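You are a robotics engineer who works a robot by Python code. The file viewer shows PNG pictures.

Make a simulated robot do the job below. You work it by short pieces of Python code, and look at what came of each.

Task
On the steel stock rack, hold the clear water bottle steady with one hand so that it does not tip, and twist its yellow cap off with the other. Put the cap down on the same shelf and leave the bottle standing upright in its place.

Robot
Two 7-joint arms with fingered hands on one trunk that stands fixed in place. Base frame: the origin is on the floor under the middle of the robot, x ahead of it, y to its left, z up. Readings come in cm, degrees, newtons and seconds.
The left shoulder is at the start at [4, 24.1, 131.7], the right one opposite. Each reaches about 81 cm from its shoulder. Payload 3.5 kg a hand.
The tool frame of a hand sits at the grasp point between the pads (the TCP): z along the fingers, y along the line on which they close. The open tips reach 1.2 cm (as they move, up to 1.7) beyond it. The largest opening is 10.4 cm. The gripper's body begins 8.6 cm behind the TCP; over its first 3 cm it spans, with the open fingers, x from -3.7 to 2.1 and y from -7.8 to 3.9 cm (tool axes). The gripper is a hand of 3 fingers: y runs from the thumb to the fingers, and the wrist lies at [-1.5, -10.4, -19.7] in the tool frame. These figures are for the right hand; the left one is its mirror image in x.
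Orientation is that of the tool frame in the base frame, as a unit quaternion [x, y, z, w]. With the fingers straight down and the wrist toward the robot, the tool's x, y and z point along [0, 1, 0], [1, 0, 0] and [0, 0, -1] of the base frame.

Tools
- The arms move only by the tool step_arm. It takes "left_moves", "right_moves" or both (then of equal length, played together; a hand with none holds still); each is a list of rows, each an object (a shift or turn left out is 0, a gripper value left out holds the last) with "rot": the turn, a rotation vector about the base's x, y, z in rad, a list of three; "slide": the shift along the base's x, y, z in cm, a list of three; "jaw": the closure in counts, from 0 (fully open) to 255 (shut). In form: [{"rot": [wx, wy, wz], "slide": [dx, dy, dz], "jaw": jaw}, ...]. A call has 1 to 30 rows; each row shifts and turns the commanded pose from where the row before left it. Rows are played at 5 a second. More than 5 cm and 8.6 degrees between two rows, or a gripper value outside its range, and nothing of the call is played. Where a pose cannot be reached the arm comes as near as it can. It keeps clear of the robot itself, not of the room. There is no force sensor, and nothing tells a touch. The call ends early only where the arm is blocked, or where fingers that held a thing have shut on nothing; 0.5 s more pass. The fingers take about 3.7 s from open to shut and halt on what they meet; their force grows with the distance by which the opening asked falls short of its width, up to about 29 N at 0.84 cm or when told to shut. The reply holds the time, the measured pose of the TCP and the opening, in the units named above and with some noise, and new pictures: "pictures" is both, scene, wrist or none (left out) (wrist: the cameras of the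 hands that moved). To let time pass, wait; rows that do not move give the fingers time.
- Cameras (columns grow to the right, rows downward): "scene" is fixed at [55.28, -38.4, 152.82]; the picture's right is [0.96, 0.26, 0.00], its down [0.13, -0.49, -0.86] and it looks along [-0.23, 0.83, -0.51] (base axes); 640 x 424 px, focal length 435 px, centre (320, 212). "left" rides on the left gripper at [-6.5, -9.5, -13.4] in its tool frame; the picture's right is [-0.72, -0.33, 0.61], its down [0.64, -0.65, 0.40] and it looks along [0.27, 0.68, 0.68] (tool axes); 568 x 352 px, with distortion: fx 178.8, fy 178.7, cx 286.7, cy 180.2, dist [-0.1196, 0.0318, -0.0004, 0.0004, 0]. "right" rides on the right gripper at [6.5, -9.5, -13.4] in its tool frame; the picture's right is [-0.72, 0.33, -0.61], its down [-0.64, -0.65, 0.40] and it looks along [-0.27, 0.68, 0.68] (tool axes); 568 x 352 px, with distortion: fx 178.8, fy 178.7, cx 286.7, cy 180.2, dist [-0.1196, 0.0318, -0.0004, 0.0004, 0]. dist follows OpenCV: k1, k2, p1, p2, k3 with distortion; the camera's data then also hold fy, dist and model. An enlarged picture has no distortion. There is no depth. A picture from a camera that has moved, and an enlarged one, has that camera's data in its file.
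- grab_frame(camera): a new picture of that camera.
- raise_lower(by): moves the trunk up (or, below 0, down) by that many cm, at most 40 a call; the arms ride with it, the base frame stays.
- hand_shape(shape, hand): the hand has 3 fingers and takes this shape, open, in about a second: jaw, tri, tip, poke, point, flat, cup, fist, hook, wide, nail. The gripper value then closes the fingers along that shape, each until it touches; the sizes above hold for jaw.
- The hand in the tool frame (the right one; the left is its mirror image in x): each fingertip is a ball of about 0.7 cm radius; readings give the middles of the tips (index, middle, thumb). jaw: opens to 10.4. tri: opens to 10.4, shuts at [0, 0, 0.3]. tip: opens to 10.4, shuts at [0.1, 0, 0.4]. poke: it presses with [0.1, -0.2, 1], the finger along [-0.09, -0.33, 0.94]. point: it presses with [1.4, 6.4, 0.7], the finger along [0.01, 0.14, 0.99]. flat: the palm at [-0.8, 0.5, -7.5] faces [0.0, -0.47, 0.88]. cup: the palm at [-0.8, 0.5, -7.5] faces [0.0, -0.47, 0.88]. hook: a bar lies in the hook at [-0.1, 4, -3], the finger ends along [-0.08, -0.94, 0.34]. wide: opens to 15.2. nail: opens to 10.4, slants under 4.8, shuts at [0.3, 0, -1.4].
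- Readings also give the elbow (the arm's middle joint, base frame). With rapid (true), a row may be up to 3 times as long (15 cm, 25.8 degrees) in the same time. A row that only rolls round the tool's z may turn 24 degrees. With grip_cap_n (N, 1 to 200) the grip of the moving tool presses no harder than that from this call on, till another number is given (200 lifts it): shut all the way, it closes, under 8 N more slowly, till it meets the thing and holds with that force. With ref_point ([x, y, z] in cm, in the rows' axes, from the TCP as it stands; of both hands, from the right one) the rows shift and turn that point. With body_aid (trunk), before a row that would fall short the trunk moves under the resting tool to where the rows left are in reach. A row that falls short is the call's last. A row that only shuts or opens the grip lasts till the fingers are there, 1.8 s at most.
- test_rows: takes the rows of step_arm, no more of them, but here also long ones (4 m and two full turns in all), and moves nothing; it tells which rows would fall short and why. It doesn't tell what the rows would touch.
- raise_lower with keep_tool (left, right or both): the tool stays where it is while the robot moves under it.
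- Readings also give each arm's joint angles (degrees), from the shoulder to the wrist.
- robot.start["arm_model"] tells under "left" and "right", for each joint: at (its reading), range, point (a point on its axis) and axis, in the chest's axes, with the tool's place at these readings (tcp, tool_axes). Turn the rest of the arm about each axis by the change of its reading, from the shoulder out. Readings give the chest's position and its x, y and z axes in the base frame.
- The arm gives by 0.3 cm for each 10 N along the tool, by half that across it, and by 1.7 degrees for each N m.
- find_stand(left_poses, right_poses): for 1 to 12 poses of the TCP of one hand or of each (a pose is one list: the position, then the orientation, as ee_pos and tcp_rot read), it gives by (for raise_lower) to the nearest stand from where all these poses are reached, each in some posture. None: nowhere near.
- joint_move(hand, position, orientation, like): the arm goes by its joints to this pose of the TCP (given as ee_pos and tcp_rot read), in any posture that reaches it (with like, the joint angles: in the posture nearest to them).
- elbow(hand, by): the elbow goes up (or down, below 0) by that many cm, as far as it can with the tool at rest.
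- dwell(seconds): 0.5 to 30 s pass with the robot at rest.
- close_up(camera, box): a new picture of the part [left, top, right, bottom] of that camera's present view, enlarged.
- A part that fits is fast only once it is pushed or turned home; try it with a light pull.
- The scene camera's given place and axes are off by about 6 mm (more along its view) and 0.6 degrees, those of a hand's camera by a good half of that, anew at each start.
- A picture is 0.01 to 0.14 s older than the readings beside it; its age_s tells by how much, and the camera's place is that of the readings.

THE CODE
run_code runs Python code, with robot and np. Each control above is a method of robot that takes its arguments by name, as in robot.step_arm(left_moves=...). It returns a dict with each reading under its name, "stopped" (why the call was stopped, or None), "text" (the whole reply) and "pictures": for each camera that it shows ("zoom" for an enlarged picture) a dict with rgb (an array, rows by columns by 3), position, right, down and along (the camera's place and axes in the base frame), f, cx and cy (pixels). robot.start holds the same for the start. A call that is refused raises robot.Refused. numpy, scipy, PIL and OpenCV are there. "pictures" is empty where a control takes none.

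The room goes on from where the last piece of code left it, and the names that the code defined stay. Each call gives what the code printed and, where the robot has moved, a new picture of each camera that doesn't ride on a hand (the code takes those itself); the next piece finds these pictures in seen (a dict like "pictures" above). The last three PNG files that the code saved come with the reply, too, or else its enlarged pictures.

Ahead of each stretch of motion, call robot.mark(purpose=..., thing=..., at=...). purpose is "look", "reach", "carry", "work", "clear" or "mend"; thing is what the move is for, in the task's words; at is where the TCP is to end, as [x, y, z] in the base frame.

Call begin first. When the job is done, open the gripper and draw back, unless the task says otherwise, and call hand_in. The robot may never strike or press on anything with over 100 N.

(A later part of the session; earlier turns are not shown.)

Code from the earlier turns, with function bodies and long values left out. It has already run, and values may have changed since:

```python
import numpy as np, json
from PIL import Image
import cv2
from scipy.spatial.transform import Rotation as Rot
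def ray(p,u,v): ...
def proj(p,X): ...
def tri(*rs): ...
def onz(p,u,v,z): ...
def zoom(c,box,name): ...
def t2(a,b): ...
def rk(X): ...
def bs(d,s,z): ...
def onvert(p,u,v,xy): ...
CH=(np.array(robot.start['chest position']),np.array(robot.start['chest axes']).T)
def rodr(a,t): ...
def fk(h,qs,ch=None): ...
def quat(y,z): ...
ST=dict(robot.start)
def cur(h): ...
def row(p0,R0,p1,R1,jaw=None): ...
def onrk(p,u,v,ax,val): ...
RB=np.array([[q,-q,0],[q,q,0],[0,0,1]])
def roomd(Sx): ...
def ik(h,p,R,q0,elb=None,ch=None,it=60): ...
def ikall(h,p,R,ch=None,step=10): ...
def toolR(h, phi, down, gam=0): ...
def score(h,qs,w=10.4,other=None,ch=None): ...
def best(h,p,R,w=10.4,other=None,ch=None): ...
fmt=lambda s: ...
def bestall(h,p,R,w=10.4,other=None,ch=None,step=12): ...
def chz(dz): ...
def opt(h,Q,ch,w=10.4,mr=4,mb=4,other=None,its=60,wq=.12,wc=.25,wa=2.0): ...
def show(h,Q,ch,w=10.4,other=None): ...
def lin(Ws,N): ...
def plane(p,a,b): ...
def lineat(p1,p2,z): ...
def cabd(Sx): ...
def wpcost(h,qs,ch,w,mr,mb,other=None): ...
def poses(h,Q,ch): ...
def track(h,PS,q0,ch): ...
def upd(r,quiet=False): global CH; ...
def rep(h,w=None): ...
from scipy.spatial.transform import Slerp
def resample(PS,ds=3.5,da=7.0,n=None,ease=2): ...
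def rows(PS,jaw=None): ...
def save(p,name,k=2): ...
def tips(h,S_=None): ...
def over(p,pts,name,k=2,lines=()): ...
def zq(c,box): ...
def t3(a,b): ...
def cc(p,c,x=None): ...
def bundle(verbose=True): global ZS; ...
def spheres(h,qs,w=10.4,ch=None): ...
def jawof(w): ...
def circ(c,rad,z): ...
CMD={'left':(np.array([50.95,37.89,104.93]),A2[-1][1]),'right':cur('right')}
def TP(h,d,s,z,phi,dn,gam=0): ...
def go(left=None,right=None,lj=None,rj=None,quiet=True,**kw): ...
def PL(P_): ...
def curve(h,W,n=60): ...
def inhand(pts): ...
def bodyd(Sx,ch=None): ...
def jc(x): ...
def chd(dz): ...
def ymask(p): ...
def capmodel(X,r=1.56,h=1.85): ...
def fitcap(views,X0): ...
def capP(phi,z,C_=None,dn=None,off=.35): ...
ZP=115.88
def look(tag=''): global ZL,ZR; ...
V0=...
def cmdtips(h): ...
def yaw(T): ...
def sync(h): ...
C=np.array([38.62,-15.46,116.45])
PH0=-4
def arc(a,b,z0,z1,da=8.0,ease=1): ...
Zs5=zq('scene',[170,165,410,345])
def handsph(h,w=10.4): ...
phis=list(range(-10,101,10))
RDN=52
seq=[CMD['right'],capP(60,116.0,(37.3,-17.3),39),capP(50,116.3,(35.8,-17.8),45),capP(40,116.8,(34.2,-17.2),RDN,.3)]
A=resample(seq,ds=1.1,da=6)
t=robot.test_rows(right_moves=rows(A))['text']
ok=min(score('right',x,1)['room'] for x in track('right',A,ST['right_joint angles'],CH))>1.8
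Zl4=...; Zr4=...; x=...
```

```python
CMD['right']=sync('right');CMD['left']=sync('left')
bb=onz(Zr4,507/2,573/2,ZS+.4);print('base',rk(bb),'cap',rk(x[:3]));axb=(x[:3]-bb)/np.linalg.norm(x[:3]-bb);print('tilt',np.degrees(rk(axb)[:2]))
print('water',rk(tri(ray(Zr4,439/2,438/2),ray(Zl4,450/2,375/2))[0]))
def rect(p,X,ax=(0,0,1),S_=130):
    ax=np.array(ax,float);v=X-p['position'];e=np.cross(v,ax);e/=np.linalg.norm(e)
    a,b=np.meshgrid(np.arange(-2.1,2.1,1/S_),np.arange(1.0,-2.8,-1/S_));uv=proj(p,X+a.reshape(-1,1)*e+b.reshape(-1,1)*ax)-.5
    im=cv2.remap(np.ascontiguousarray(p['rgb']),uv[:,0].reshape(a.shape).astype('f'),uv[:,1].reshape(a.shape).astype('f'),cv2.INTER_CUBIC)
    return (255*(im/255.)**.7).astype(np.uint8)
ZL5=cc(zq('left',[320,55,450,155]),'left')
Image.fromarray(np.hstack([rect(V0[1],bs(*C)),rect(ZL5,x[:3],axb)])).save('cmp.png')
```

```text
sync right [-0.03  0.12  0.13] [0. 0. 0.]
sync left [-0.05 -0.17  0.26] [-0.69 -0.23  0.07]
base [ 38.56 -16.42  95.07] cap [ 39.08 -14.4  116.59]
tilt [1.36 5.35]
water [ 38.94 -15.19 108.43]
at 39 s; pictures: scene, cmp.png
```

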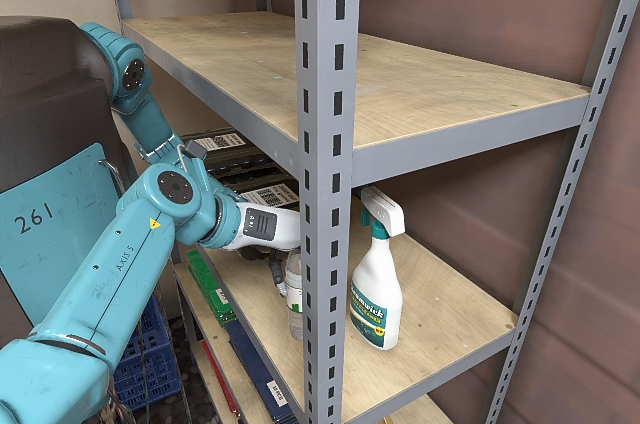

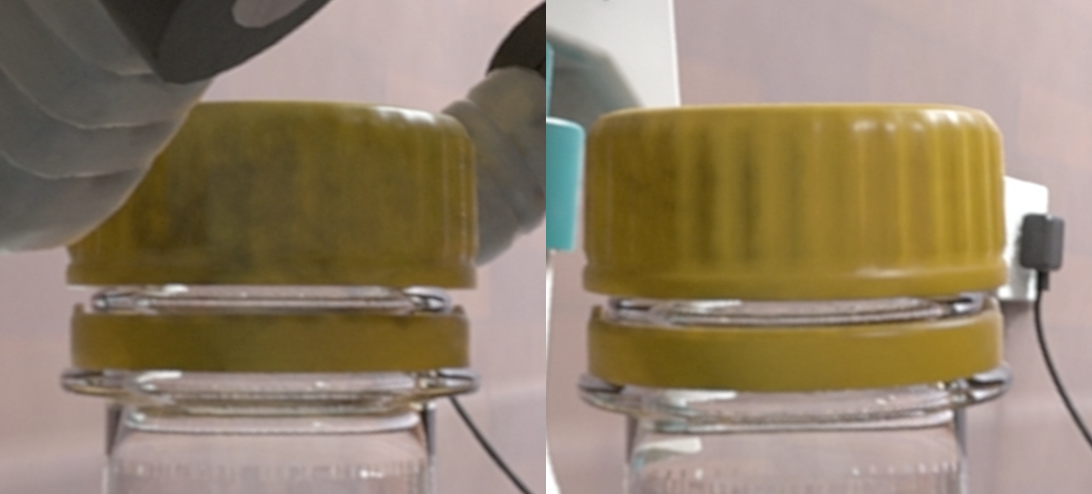

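```python
pl,Rl=CMD['left'];Rfix=Rot.align_vectors([[0,0,1]],[axb])[0]
axpt=bb+axb*(pl[2]-bb[2])/axb[2];offs=Rfix.apply(pl-axpt);print('tcp from axis',rk(offs))
C=np.array([35.1,-15.5,116.45]);ZP=115.97;PH0=22
pend=bs(C[0],C[1],pl[2]-.45)+offs*[1,1,0];Rend=Rfix*Rl
Rh=Slerp([0,1],Rot.concatenate([Rl,Rend]))
SL=resample([(pl,Rl),(pl+[0,0,.5]+.08*(pend-pl),Rh(.2)),(pl*.5+pend*.5+[0,0,.8],Rh(.75)),(pend+[0,0,.7]+.06*(pl-pend),Rend),(pend,Rend)],n=9,ease=3)
SR=resample([CMD['right'],capP(36,116.3,(34.6,-16.8),RDN,.3),capP(PH0,ZP,C,RDN,.3)],n=9,ease=2)
show('left',track('left',SL,ST['left_joint angles'],CH)[-1:],CH,5.4)
show('right',track('right',SR,ST['right_joint angles'],CH)[::3],CH,8)
t=robot.test_rows(left_moves=rows(SL),right_moves=rows(SR))['text'];print(t)
if t.startswith('every'):
    robot.mark(purpose='mend',thing='yellow cap',at=[float(v) for v in SR[-1][0]])
    r=upd(robot.hand_shape(shape='jaw',hand='right'),True);print(r['stopped'],r['right_fingertips'])
    robot.mark(purpose='mend',thing='clear water bottle',at=[float(v) for v in pend])
    r=go(left=SL,right=SR,rj=jawof(5.4))
    Zr4=cc(zq('right',[165,125,425,295]),'right');Zl4=cc(zq('left',[200,60,500,300]),'left')
    X=bs(*C);ls=[circ(X,1.56,116.45),circ(X,3.2,105.7),circ(X,3.0,ZS)]
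    over(Zr4,tips('right'),'right',lines=ls);over(Zl4,tips('right'),'left',lines=ls)
    over(cc(zq('scene',[220,215,325,345]),'scene'),tips('right'),'scene',lines=ls)
```

```text
tcp from axis [ 0.06 -0.02 -0.  ]
0 [-21  39 -24 129 -20 -28 118] tcp [ 35.2 -15.5 103.8] wr [ 30.   5. 111.] el [ 27.  33. 114.] room 4.1 (3, 'p2') body 8.1 oth 99.0
0 [ 67  18 -83 121  24 -67 116] tcp [ 35.4 -17.9 116.6] wr [ 18. -22. 130.] el [ -0. -43. 126.] room 4.4 (22, 'beam') body 11.0 oth 99.0
1 [ 67  13 -84 122  21 -81 122] tcp [ 34.9 -17.3 116.6] wr [ 18. -19. 131.] el [  2. -41. 126.] room 3.8 (22, 'beam') body 8.4 oth 99.0
2 [ 67   4 -86 120  18 -98 130] tcp [ 34.7 -16.3 116.4] wr [ 18. -14. 131.] el [  5. -38. 125.] room 2.3 (22, 'beam') body 5.3 oth 99.0
3 [  66   -2  -87  117   15 -106  136] tcp [ 34.9 -15.6 116.2] wr [ 19. -11. 131.] el [  7. -36. 125.] room 1.1 (22, 'beam') body 3.6 oth 99.0
every row is in reach
left fingertips at the last pose, as now bent (base frame): [[39.0, 14.9, 104.1], [38.6, 15.6, 102.6], [32.8, 11.9, 103.7]]
right fingertips at the last pose, as now bent (base frame): [[36.5, 13.8, 116.0], [33.8, 10.2, 119.9], [35.4, 14.0, 116.0]]
None [[0.46, 5.66, 0.31], [-0.98, 5.28, 0.49], [0.01, -5.6, 0.35]]
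left err [0.17 0.16 0.47] [ 0.11 -0.78 -0.04] tips [[-0.74, 3.14, 0.44], [1.16, 3.31, 0.38], [-0.04, -3.66, 0.34]]
left rack [ 35.4  -15.53 104.28] q [-22.   38.2 -23.6 129.3 -20.1 -27.3 117.4] w 4.87 elbow [ 26.54  32.35 114.12] {'room': 4.3, 'what': (0, 'beam'), 'arm': 4.3, 'body': 8.1, 'other': 99.0, 'lim': 15.0}
right err [-0.22 -0.12 -0.03] [ 0.12 -0.14  0.02] tips [[0.58, 3.43, 0.43], [-1.07, 3.39, 0.42], [-0.01, -3.51, 0.34]]
right rack [ 34.69 -15.5  116.18] q [  66.7   -1.7  -87.8  117.7   15.5 -106.3  137.7] w 5.33 elbow [  7.1  -35.86 124.94] {'room': 1.4, 'what': (22, 'beam'), 'arm': 7.9, 'body': 3.4, 'other': 99.0, 'lim': 9.0}
at 43 s; pictures: scene, right.png, left.png, scene.png
```

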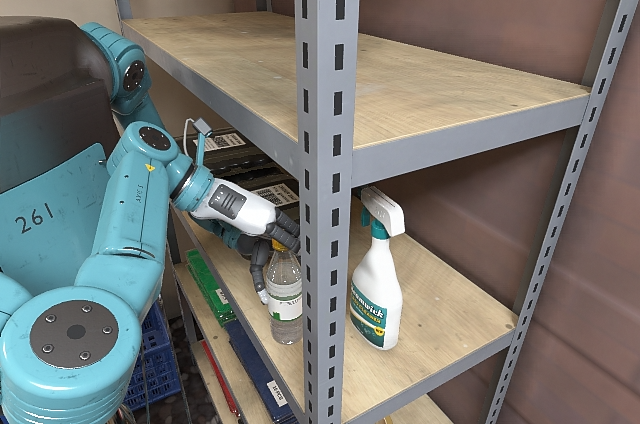

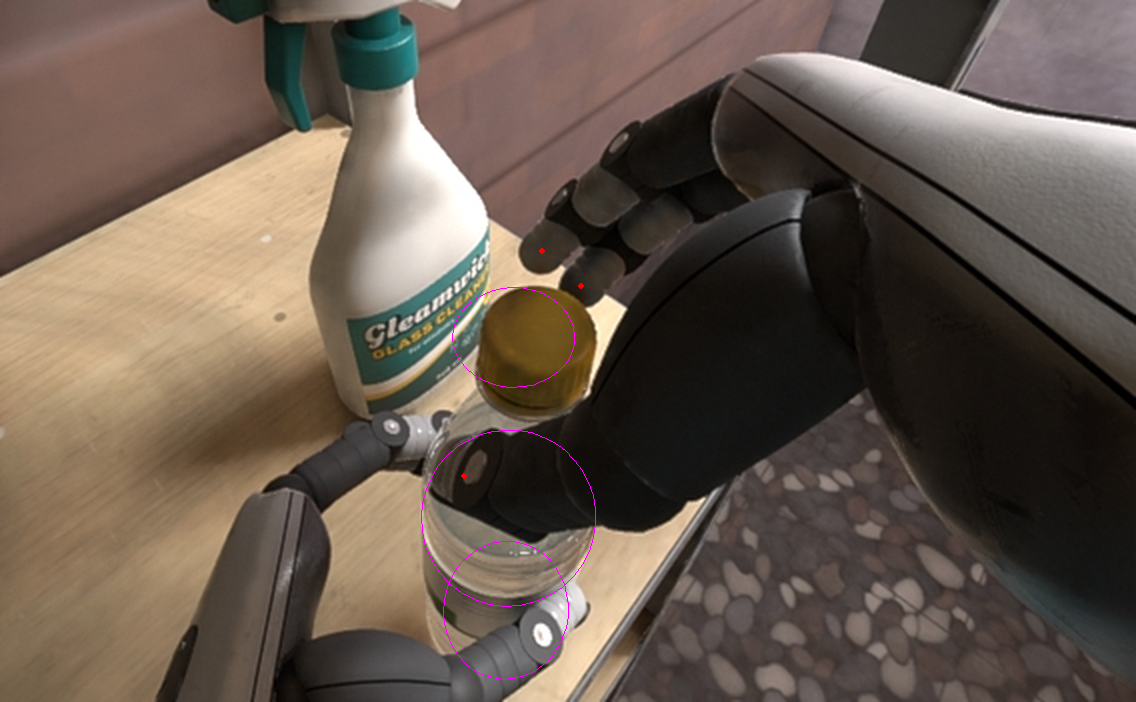

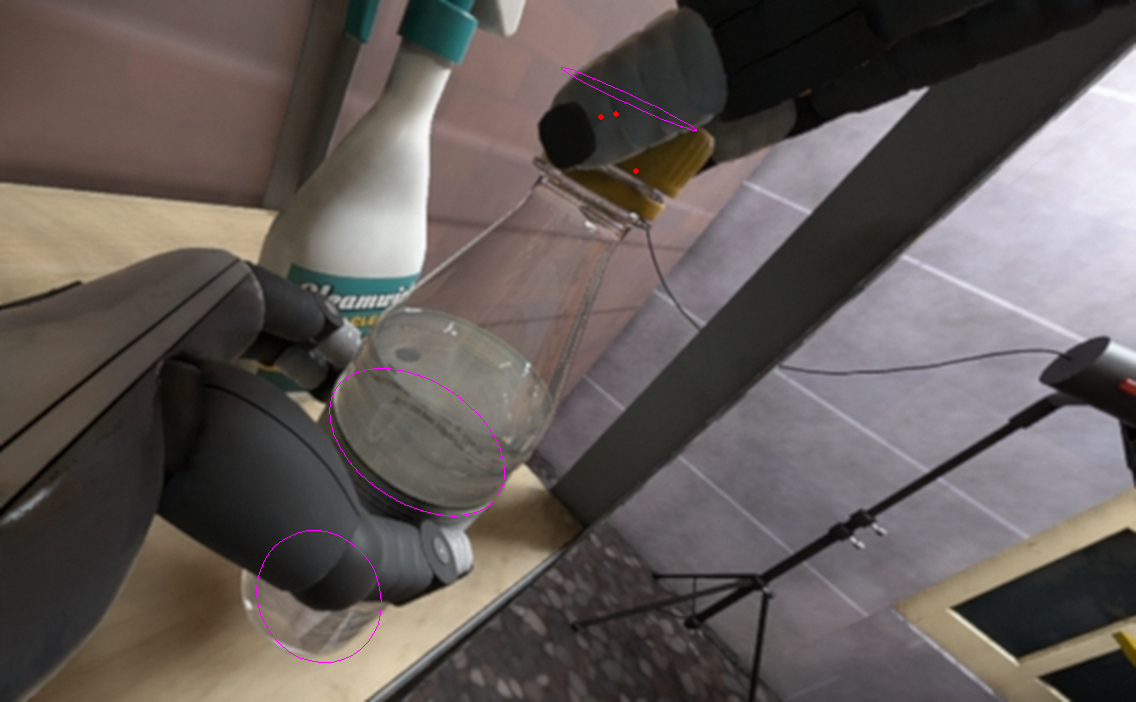

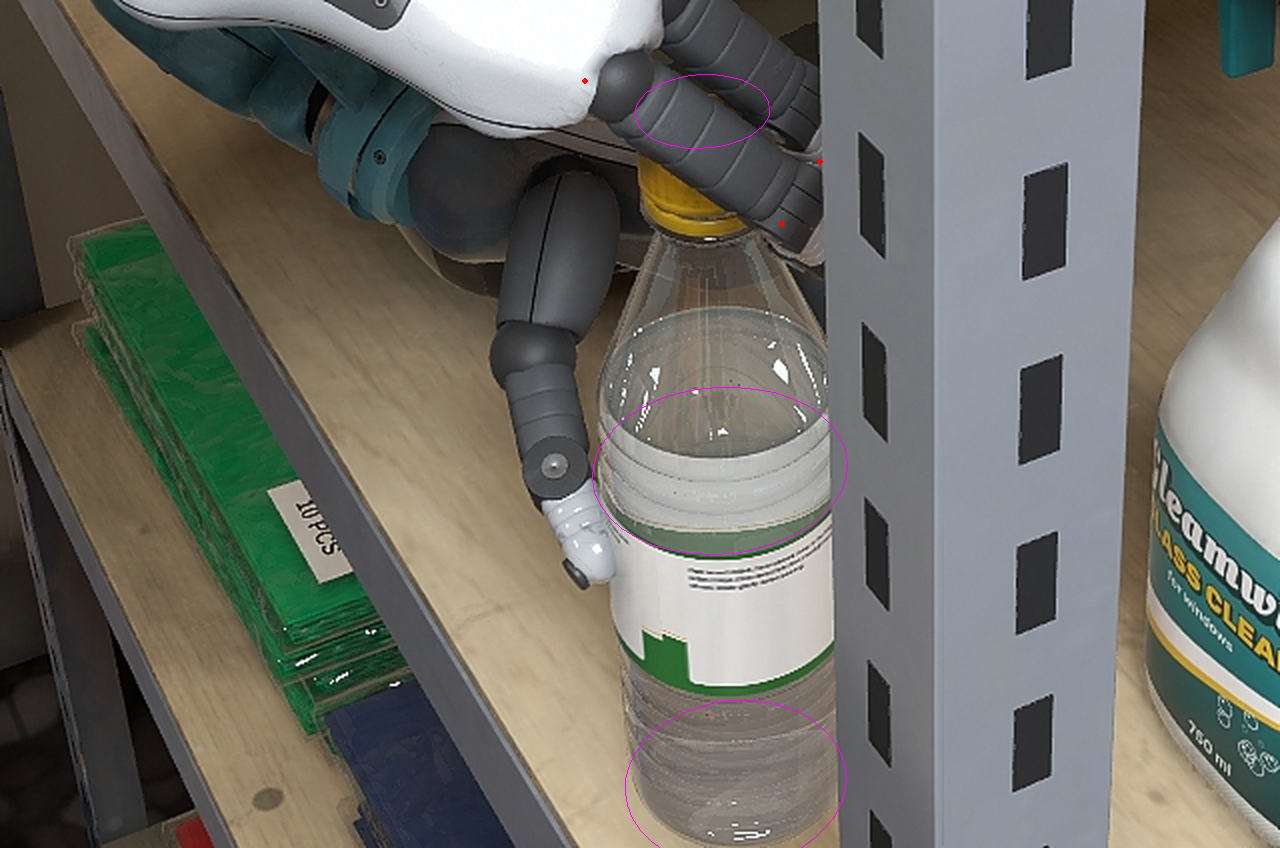

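```python
Zs6=cc(zq('scene',[200,232,375,352]),'scene');over(Zs6,[],'scene')
Zs7=cc(zq('scene',[220,215,325,345]),'scene')
print('flange',rk(tri(ray(Zs7,706/2,205/2),ray(Zl4,592/2,192/2),ray(Zr4,533/2,377/2))[0]))
print('water',rk(tri(ray(Zs7,717/2,384/2),ray(Zl4,459/2,375/2))[0]))
Zl6=cc(zq('left',[240,220,360,300]),'left');over(Zl6,[],'left')
Zr6=cc(zq('right',[235,160,365,250]),'right');over(Zr6,tips('right'),'right')
print(ST['left_ee_pos'],ST['left_tcp_rot'],np.degrees((cur('left')[1]*Rot.from_matrix(toolR('left',-106,22)).inv()).as_rotvec())@RB)
```

```text
flange [ 34.8  -16.04 114.36]
water [ 35.06 -15.57 108.4 ]
[36.01, 14.05, 104.28] [0.433, 0.732, -0.264, 0.455] [ 4.23 -1.66  0.07]
at 43 s; pictures: scene.png, left.png, right.png
```

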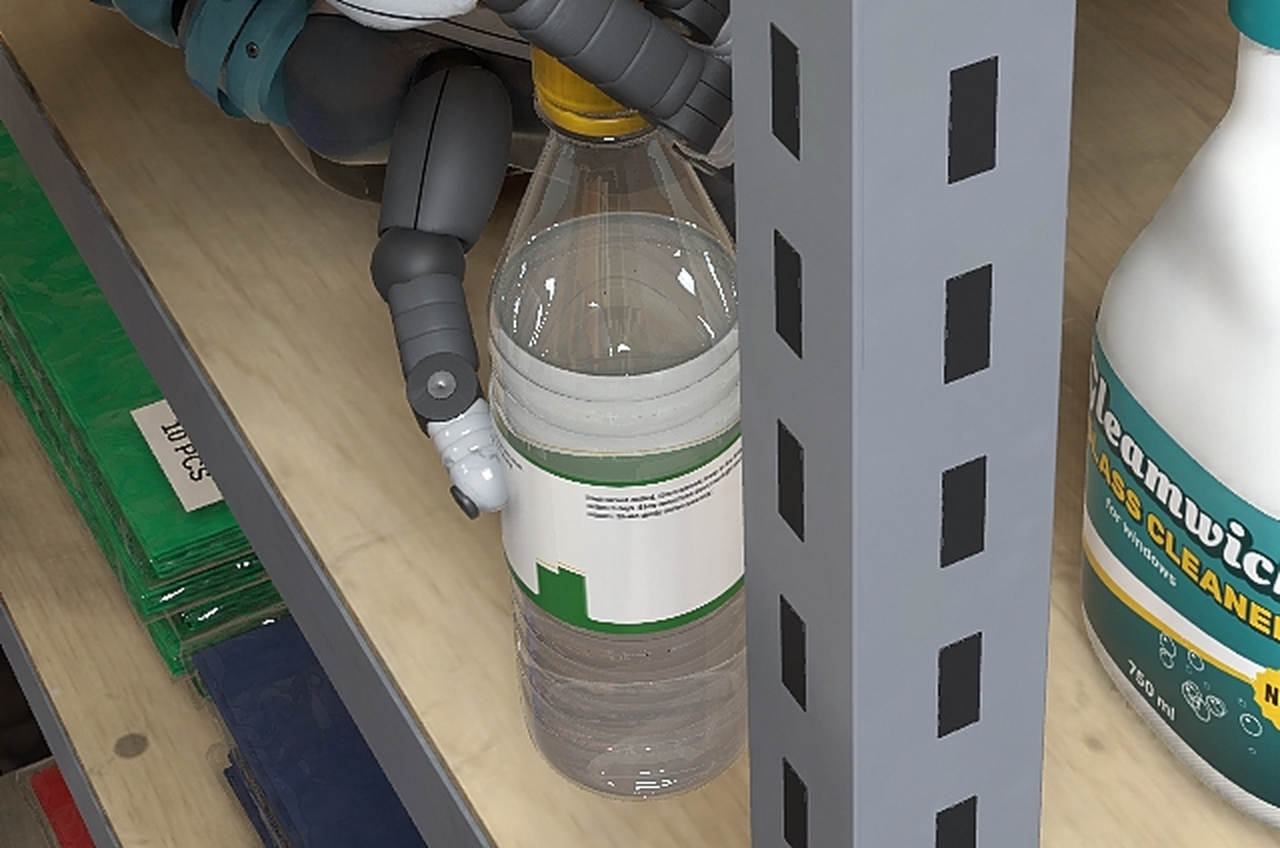

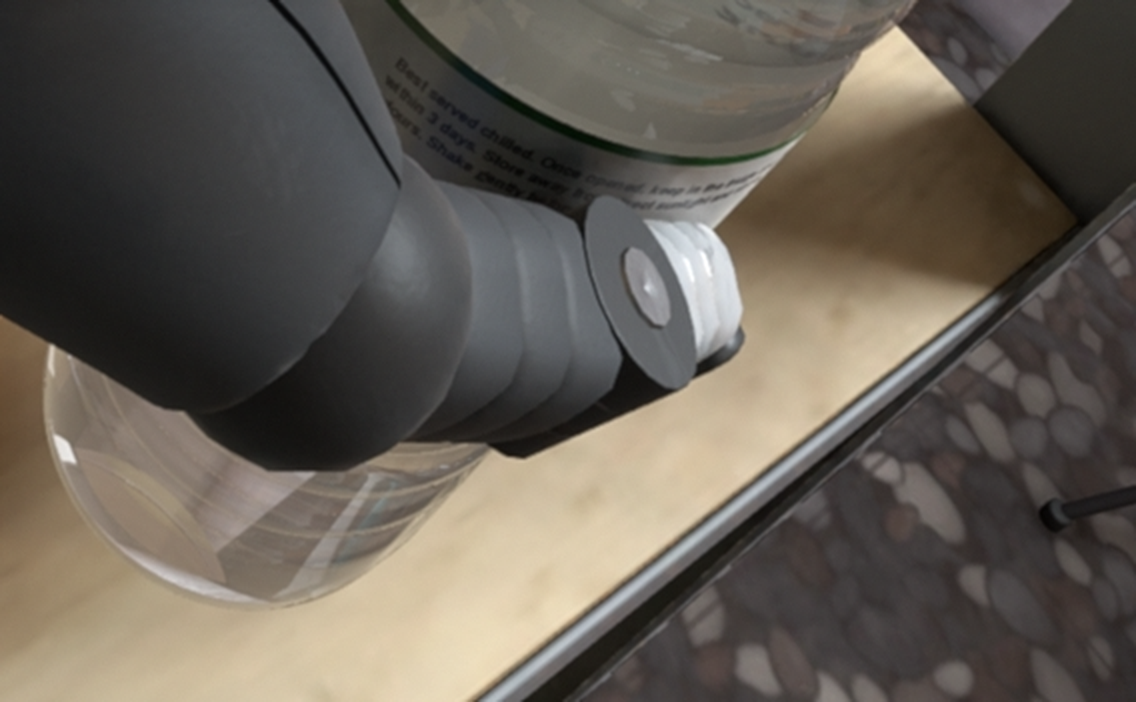

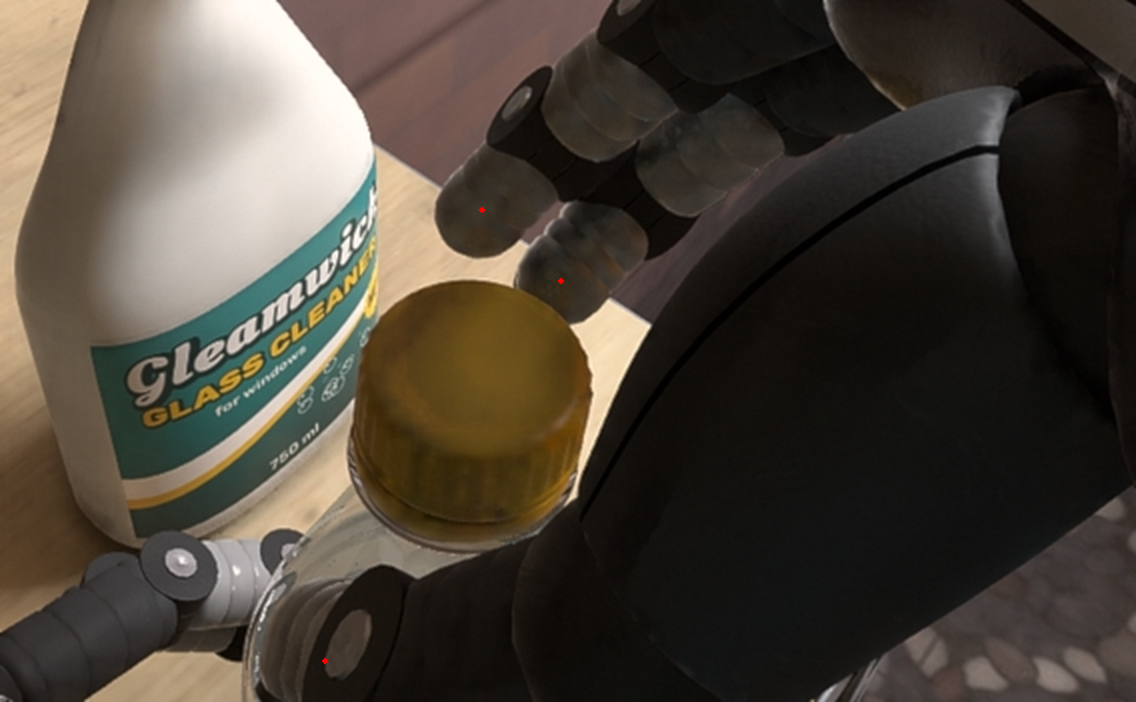

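```python
for h in ['left','right']:
    s=sync(h);print(rk(s[0]),rk(CMD[h][0]),rk(cur(h)[0]),rk(fk(h,ST[h+'_joint angles'])[0]))
```

```text
sync left [0.05 0.03 0.01] [ 0.11 -0.78 -0.04]
[ 35.21 -15.54 103.82] [ 35.16 -15.52 103.81] [ 35.4  -15.53 104.28] [ 35.23 -15.5  104.07]
sync right [-0.05 -0.06  0.01] [ 0.12 -0.14  0.02]
[ 34.85 -15.58 116.21] [ 34.93 -15.57 116.21] [ 34.69 -15.5  116.18] [ 34.71 -15.55 116.15]
at 43 s; pictures: scene
```

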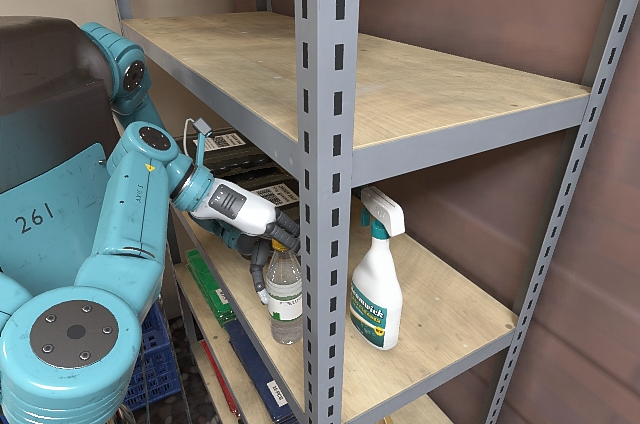

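```python
LT=TP('left',35.58,-14.7,103.8,-106,22)
C=np.array([35.3,-14.65,116.45])
CMD['right']=(CMD['right'][0]+[-.1,-.08,0],CMD['right'][1])
SL=resample([CMD['left'],LT],n=3,ease=1);SR=resample([CMD['right'],capP(PH0,ZP,C,RDN,.25)],n=3,ease=1)
robot.mark(purpose='mend',thing='clear water bottle',at=[float(v) for v in LT[0]])
r=go(left=SL,right=SR)
def look3():
    global Zr4,Zl4,Zs7
    Zr4=cc(zq('right',[235,160,365,250]),'right');Zl4=cc(zq('left',[200,60,500,300]),'left');Zs7=cc(zq('scene',[220,215,325,350]),'scene')
    X=bs(*C);ls=[circ(X,1.5,C[2]),circ(X,1.65,114.4),circ(X,3.2,105.6),circ(X,3.0,ZS+.4)]
    over(Zr4,tips('right'),'right',lines=ls[:2]);over(Zl4,tips('right'),'left',lines=ls);over(Zs7,tips('right'),'scene',lines=ls)
look3()
```

```text
left err [ 0.08 -0.13  0.2 ] [ 0.45 -0.42  0.11] tips [[-0.74, 3.14, 0.44], [1.02, 3.24, 0.4], [-0.19, -3.54, 0.35]]
left rack [ 35.54 -14.85 104.  ] q [-25.6  36.  -19.5 126.7 -21.7 -18.8 119.8] w 4.86 elbow [ 24.67  32.97 114.22] {'room': 4.0, 'what': (9, 'p1'), 'arm': 4.9, 'body': 8.7, 'other': 99.0, 'lim': 17.0}
right err [-0.01 -0.02  0.03] [ 0.12 -0.14  0.02] tips [[0.58, 3.43, 0.43], [-1.07, 3.39, 0.42], [-0.01, -3.51, 0.34]]
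right rack [ 35.14 -14.71 116.2 ] q [  66.4   -3.5  -87.8  116.    15.3 -106.5  137.6] w 5.33 elbow [  7.78 -35.04 124.63] {'room': 1.0, 'what': (22, 'beam'), 'arm': 7.4, 'body': 3.2, 'other': 99.0, 'lim': 8.0}
at 44 s; pictures: scene, right.png, left.png, scene.png
```

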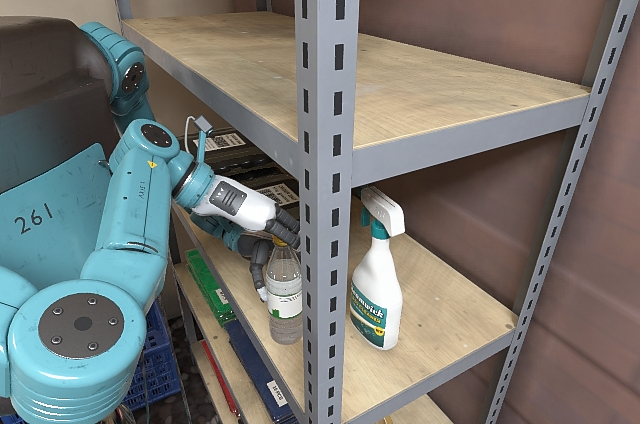

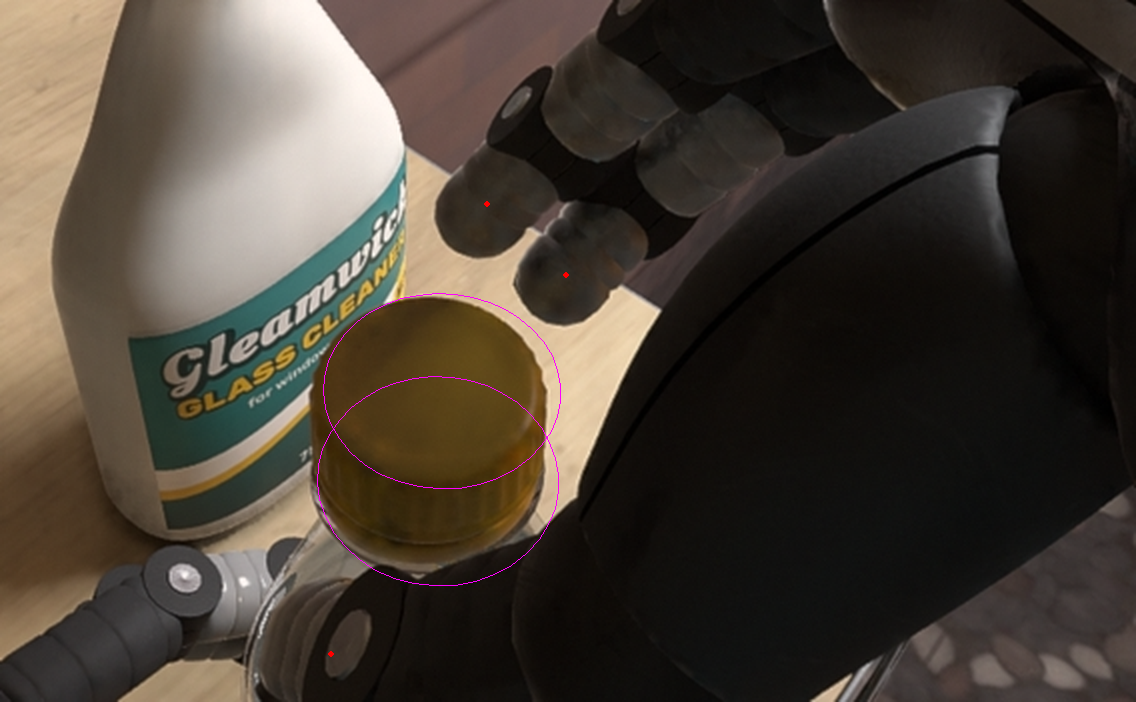

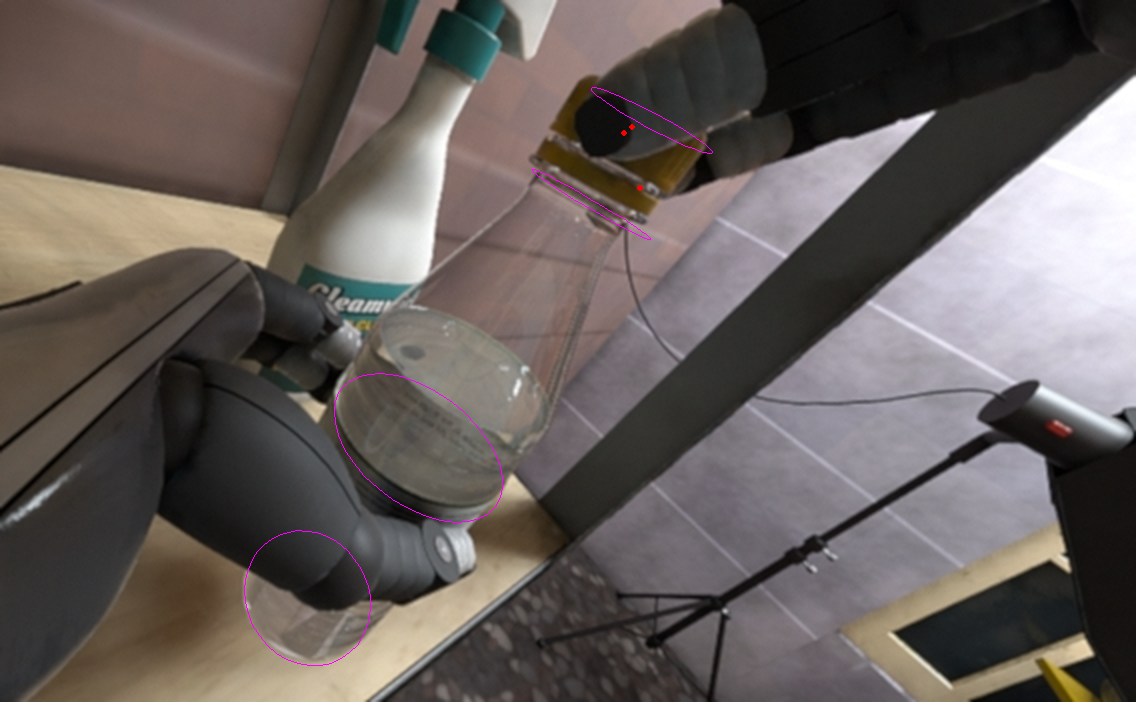

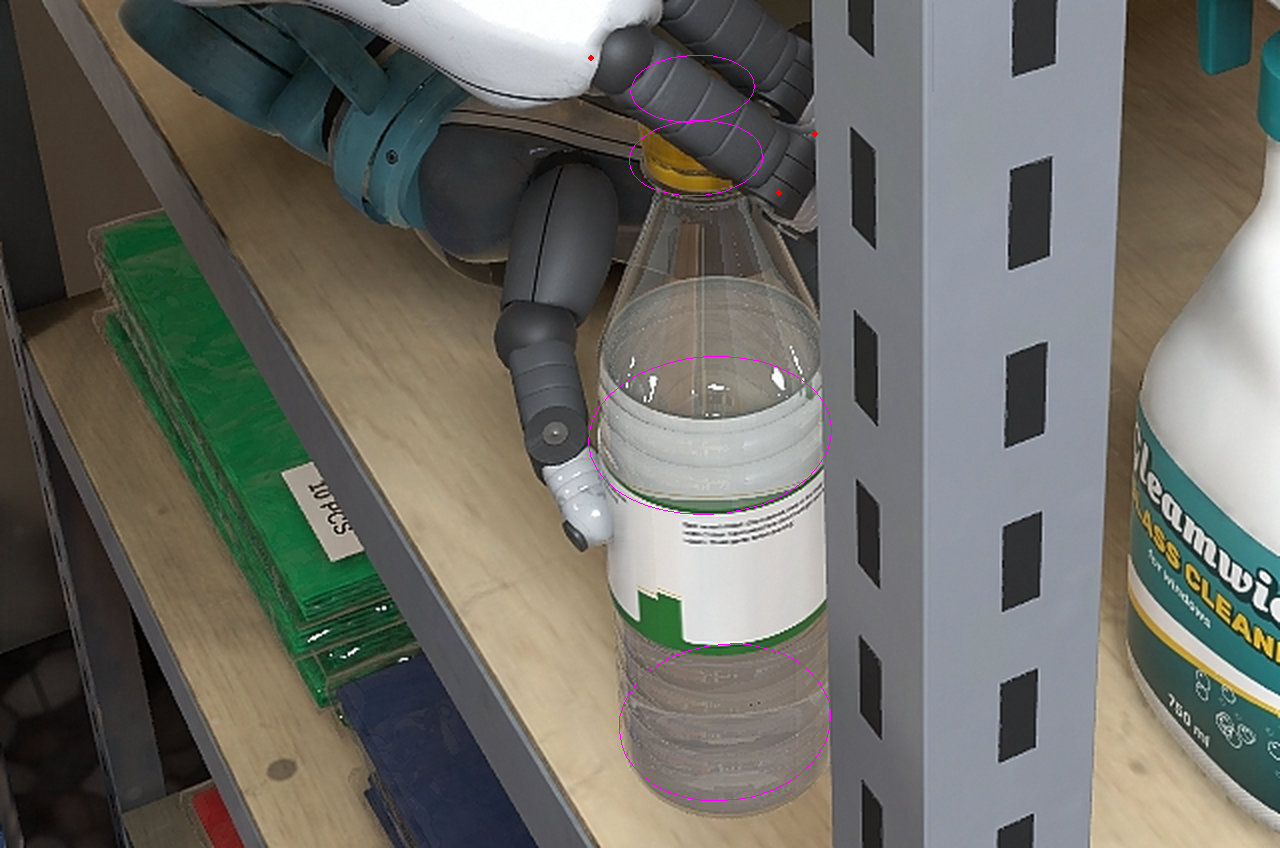

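```python
C=np.array([35.39,-14.61,116.53]);OFF=.1;ZP=116.3;PH0=25;PH1=85
def cp(phi,z): return capP(phi,z,C,RDN,OFF)
def arc(a,b,z0,z1,da=8.0,ease=1):
    return resample([cp(p,z) for p,z in zip(np.linspace(a,b,30),np.linspace(z0,z1,30))],da=da,ease=ease)
P0=cp(PH0,ZP);print(rk(P0[0]))
robot.mark(purpose='reach',thing='yellow cap',at=[float(v) for v in P0[0]])
r=go(right=[CMD['right'],P0,P0,P0],rj=[jawof(4.4),255,255],grip_cap_n=200);print(ST['time_s'])
V3=look()
```

```text
[ 35.33 -14.64 116.38]
right err [ 0.12 -0.07 -0.11] [ 0.1  -0.26 -0.07] tips [[0.6, 1.86, 0.45], [-1.07, 2.07, 0.38], [0.02, -2.01, 0.26]]
right rack [ 35.37 -14.76 116.27] q [  66.9   -2.2  -87.5  116.7   16.  -103.7  135.5] w 2.38 elbow [  7.49 -35.6  125.24] {'room': 1.2, 'what': (22, 'beam'), 'arm': 7.4, 'body': 3.6, 'other': 99.0, 'lim': 11.0}
46.1
at 46 s; pictures: scene, right.png, left.png
```

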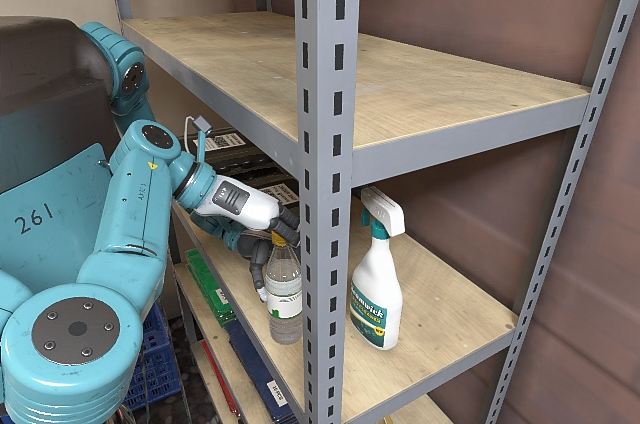

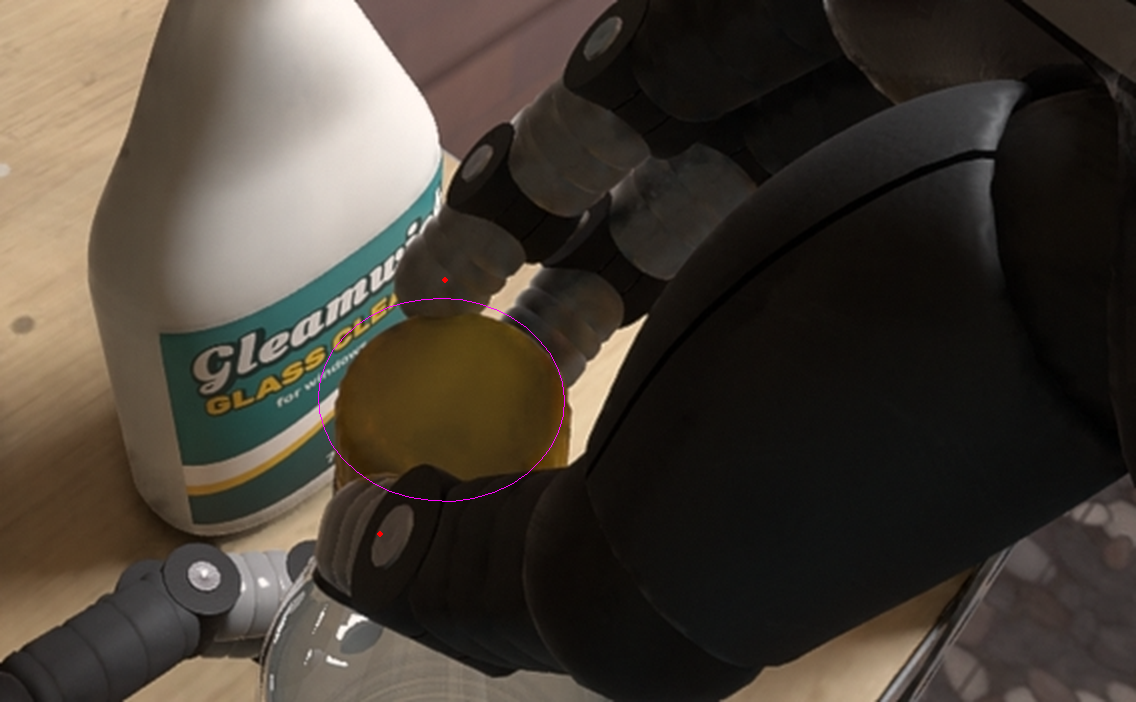

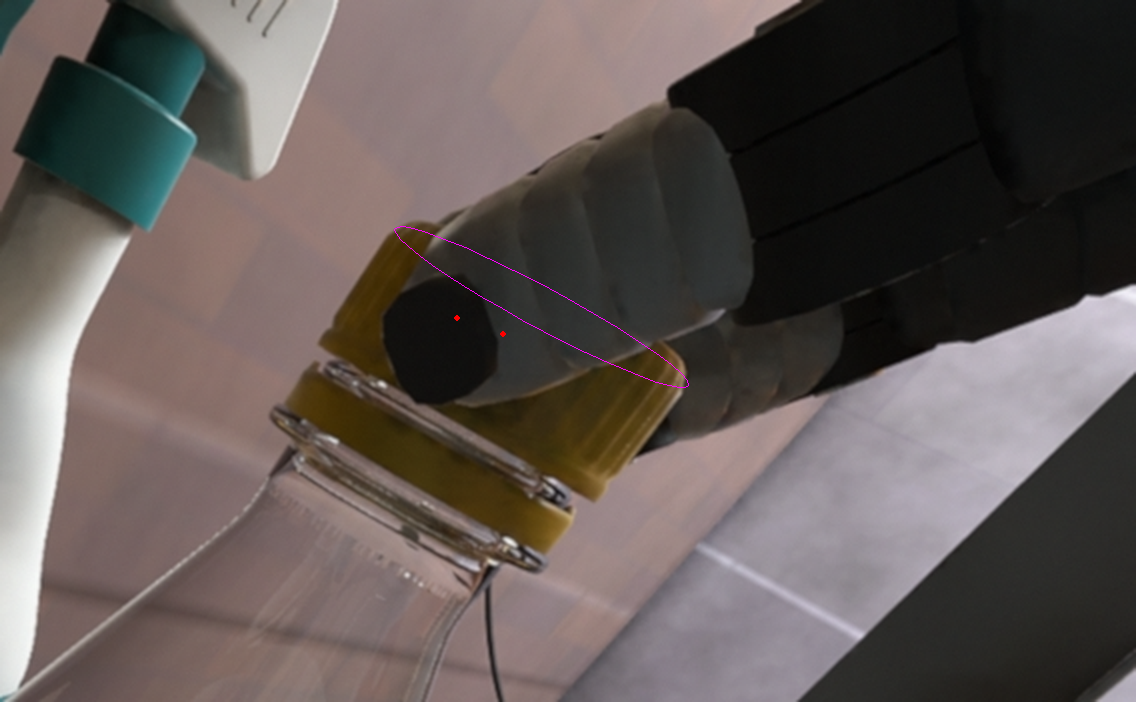

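```python
A=arc(PH0,47,ZP,ZP+.01,da=5,ease=1)
robot.mark(purpose='work',thing='yellow cap',at=[float(v) for v in A[-1][0]])
r=go(right=A,rj=255);rep('left');print(ST['left_fingertips'],np.degrees((cur('left')[1]*CMD['left'][1].inv()).as_rotvec()))
V4=look()
Image.fromarray(np.hstack([rect(V3[1],bs(*C)),rect(V4[1],bs(*C))])).save('cmp.png')
```

```text
right err [ 0.13 -0.03 -0.17] [-0.2  -0.17 -1.03] tips [[0.6, 1.71, 0.31], [-1.09, 1.75, 0.2], [0.49, -2.1, 0.29]]
right rack [ 35.42 -14.77 116.22] q [ 69.5   8.7 -86.  119.4  23.9 -80.5 119.5] w 2.25 elbow [  3.95 -40.11 126.56] {'room': 3.2, 'what': (22, 'beam'), 'arm': 7.6, 'body': 7.9, 'other': 99.0, 'lim': 25.0}
left rack [ 35.67 -14.74 104.05] q [-26.   35.3 -19.2 126.8 -22.2 -18.9 119.8] w 4.87 elbow [ 24.47  33.03 114.43] {'room': 4.1, 'what': (9, 'p1'), 'arm': 5.0, 'body': 8.5, 'other': 99.0, 'lim': 17.0}
[[-0.52, 3.17, 0.46], [1.04, 3.21, 0.32], [-0.14, -3.61, 0.26]] [ 0.19 -0.23  0.64]
at 48 s; pictures: scene, right.png, left.png, cmp.png
```

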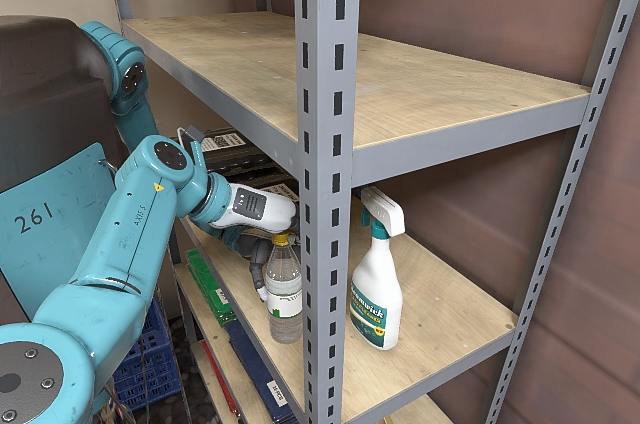

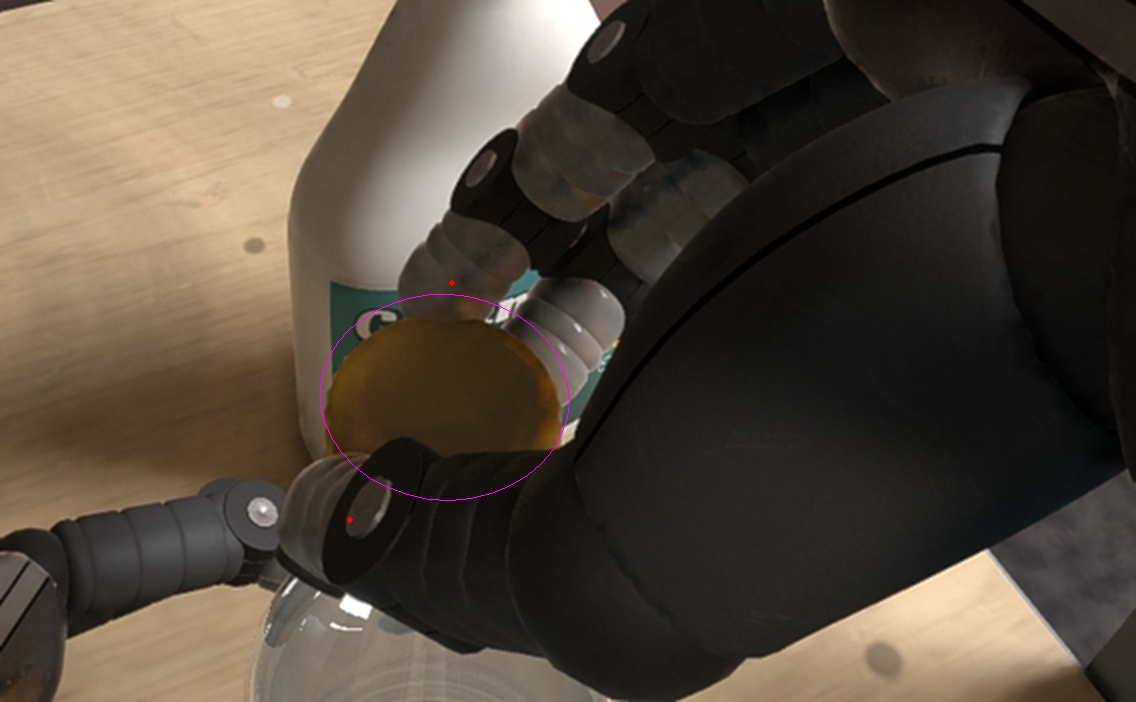

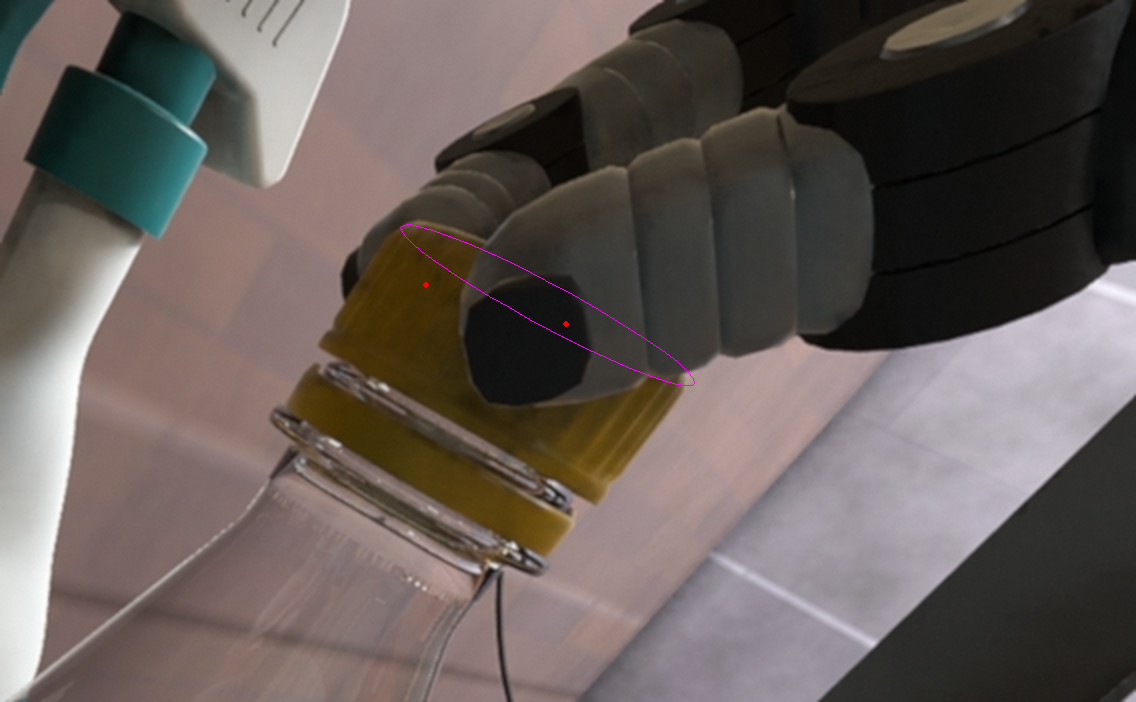

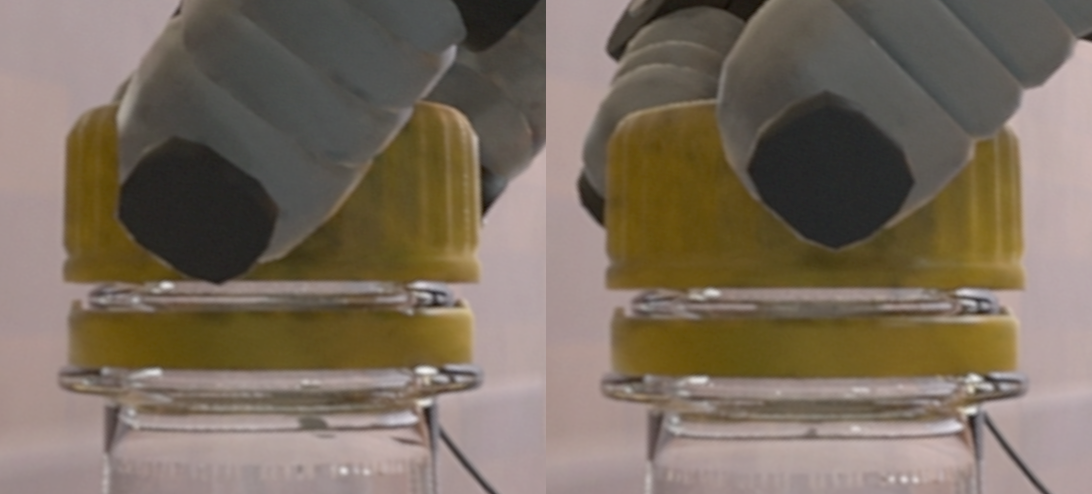

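```python
def lrep(): print('L',rk(cur('left')[0]),ST['left_fingertips'],np.degrees((cur('left')[1]*CMD['left'][1].inv()).as_rotvec()),ST['time_s'])
A=arc(47,66,ZP+.01,ZP-.1,da=5,ease=1)
robot.mark(purpose='work',thing='yellow cap',at=[float(v) for v in A[-1][0]])
r=go(right=A,rj=255);lrep()
V5=look()
Image.fromarray(np.hstack([rect(V4[1],bs(*C)),rect(V5[1],bs(*C))])).save('cmp.png')
```

```text
right err [-0.02  0.13  0.24] [ 0.34  0.09 -0.31] tips [[0.77, 1.69, 0.24], [-1.11, 2.05, 0.45], [-0.67, -1.92, 0.16]]
right rack [ 35.45 -14.56 116.52] q [ 74.8  15.5 -86.9 115.2  39.2 -56.7 100.3] w 2.13 elbow [  1.66 -43.11 129.15] {'room': 4.2, 'what': (22, 'beam'), 'arm': 5.9, 'body': 12.0, 'other': 99.0, 'lim': 29.0}
L [ 35.69 -14.86 104.1 ] [[-0.52, 3.17, 0.46], [0.99, 3.22, 0.43], [-0.14, -3.61, 0.26]] [ 0.19 -0.3   0.38] 49.2
at 49 s; pictures: scene, right.png, left.png, cmp.png
```

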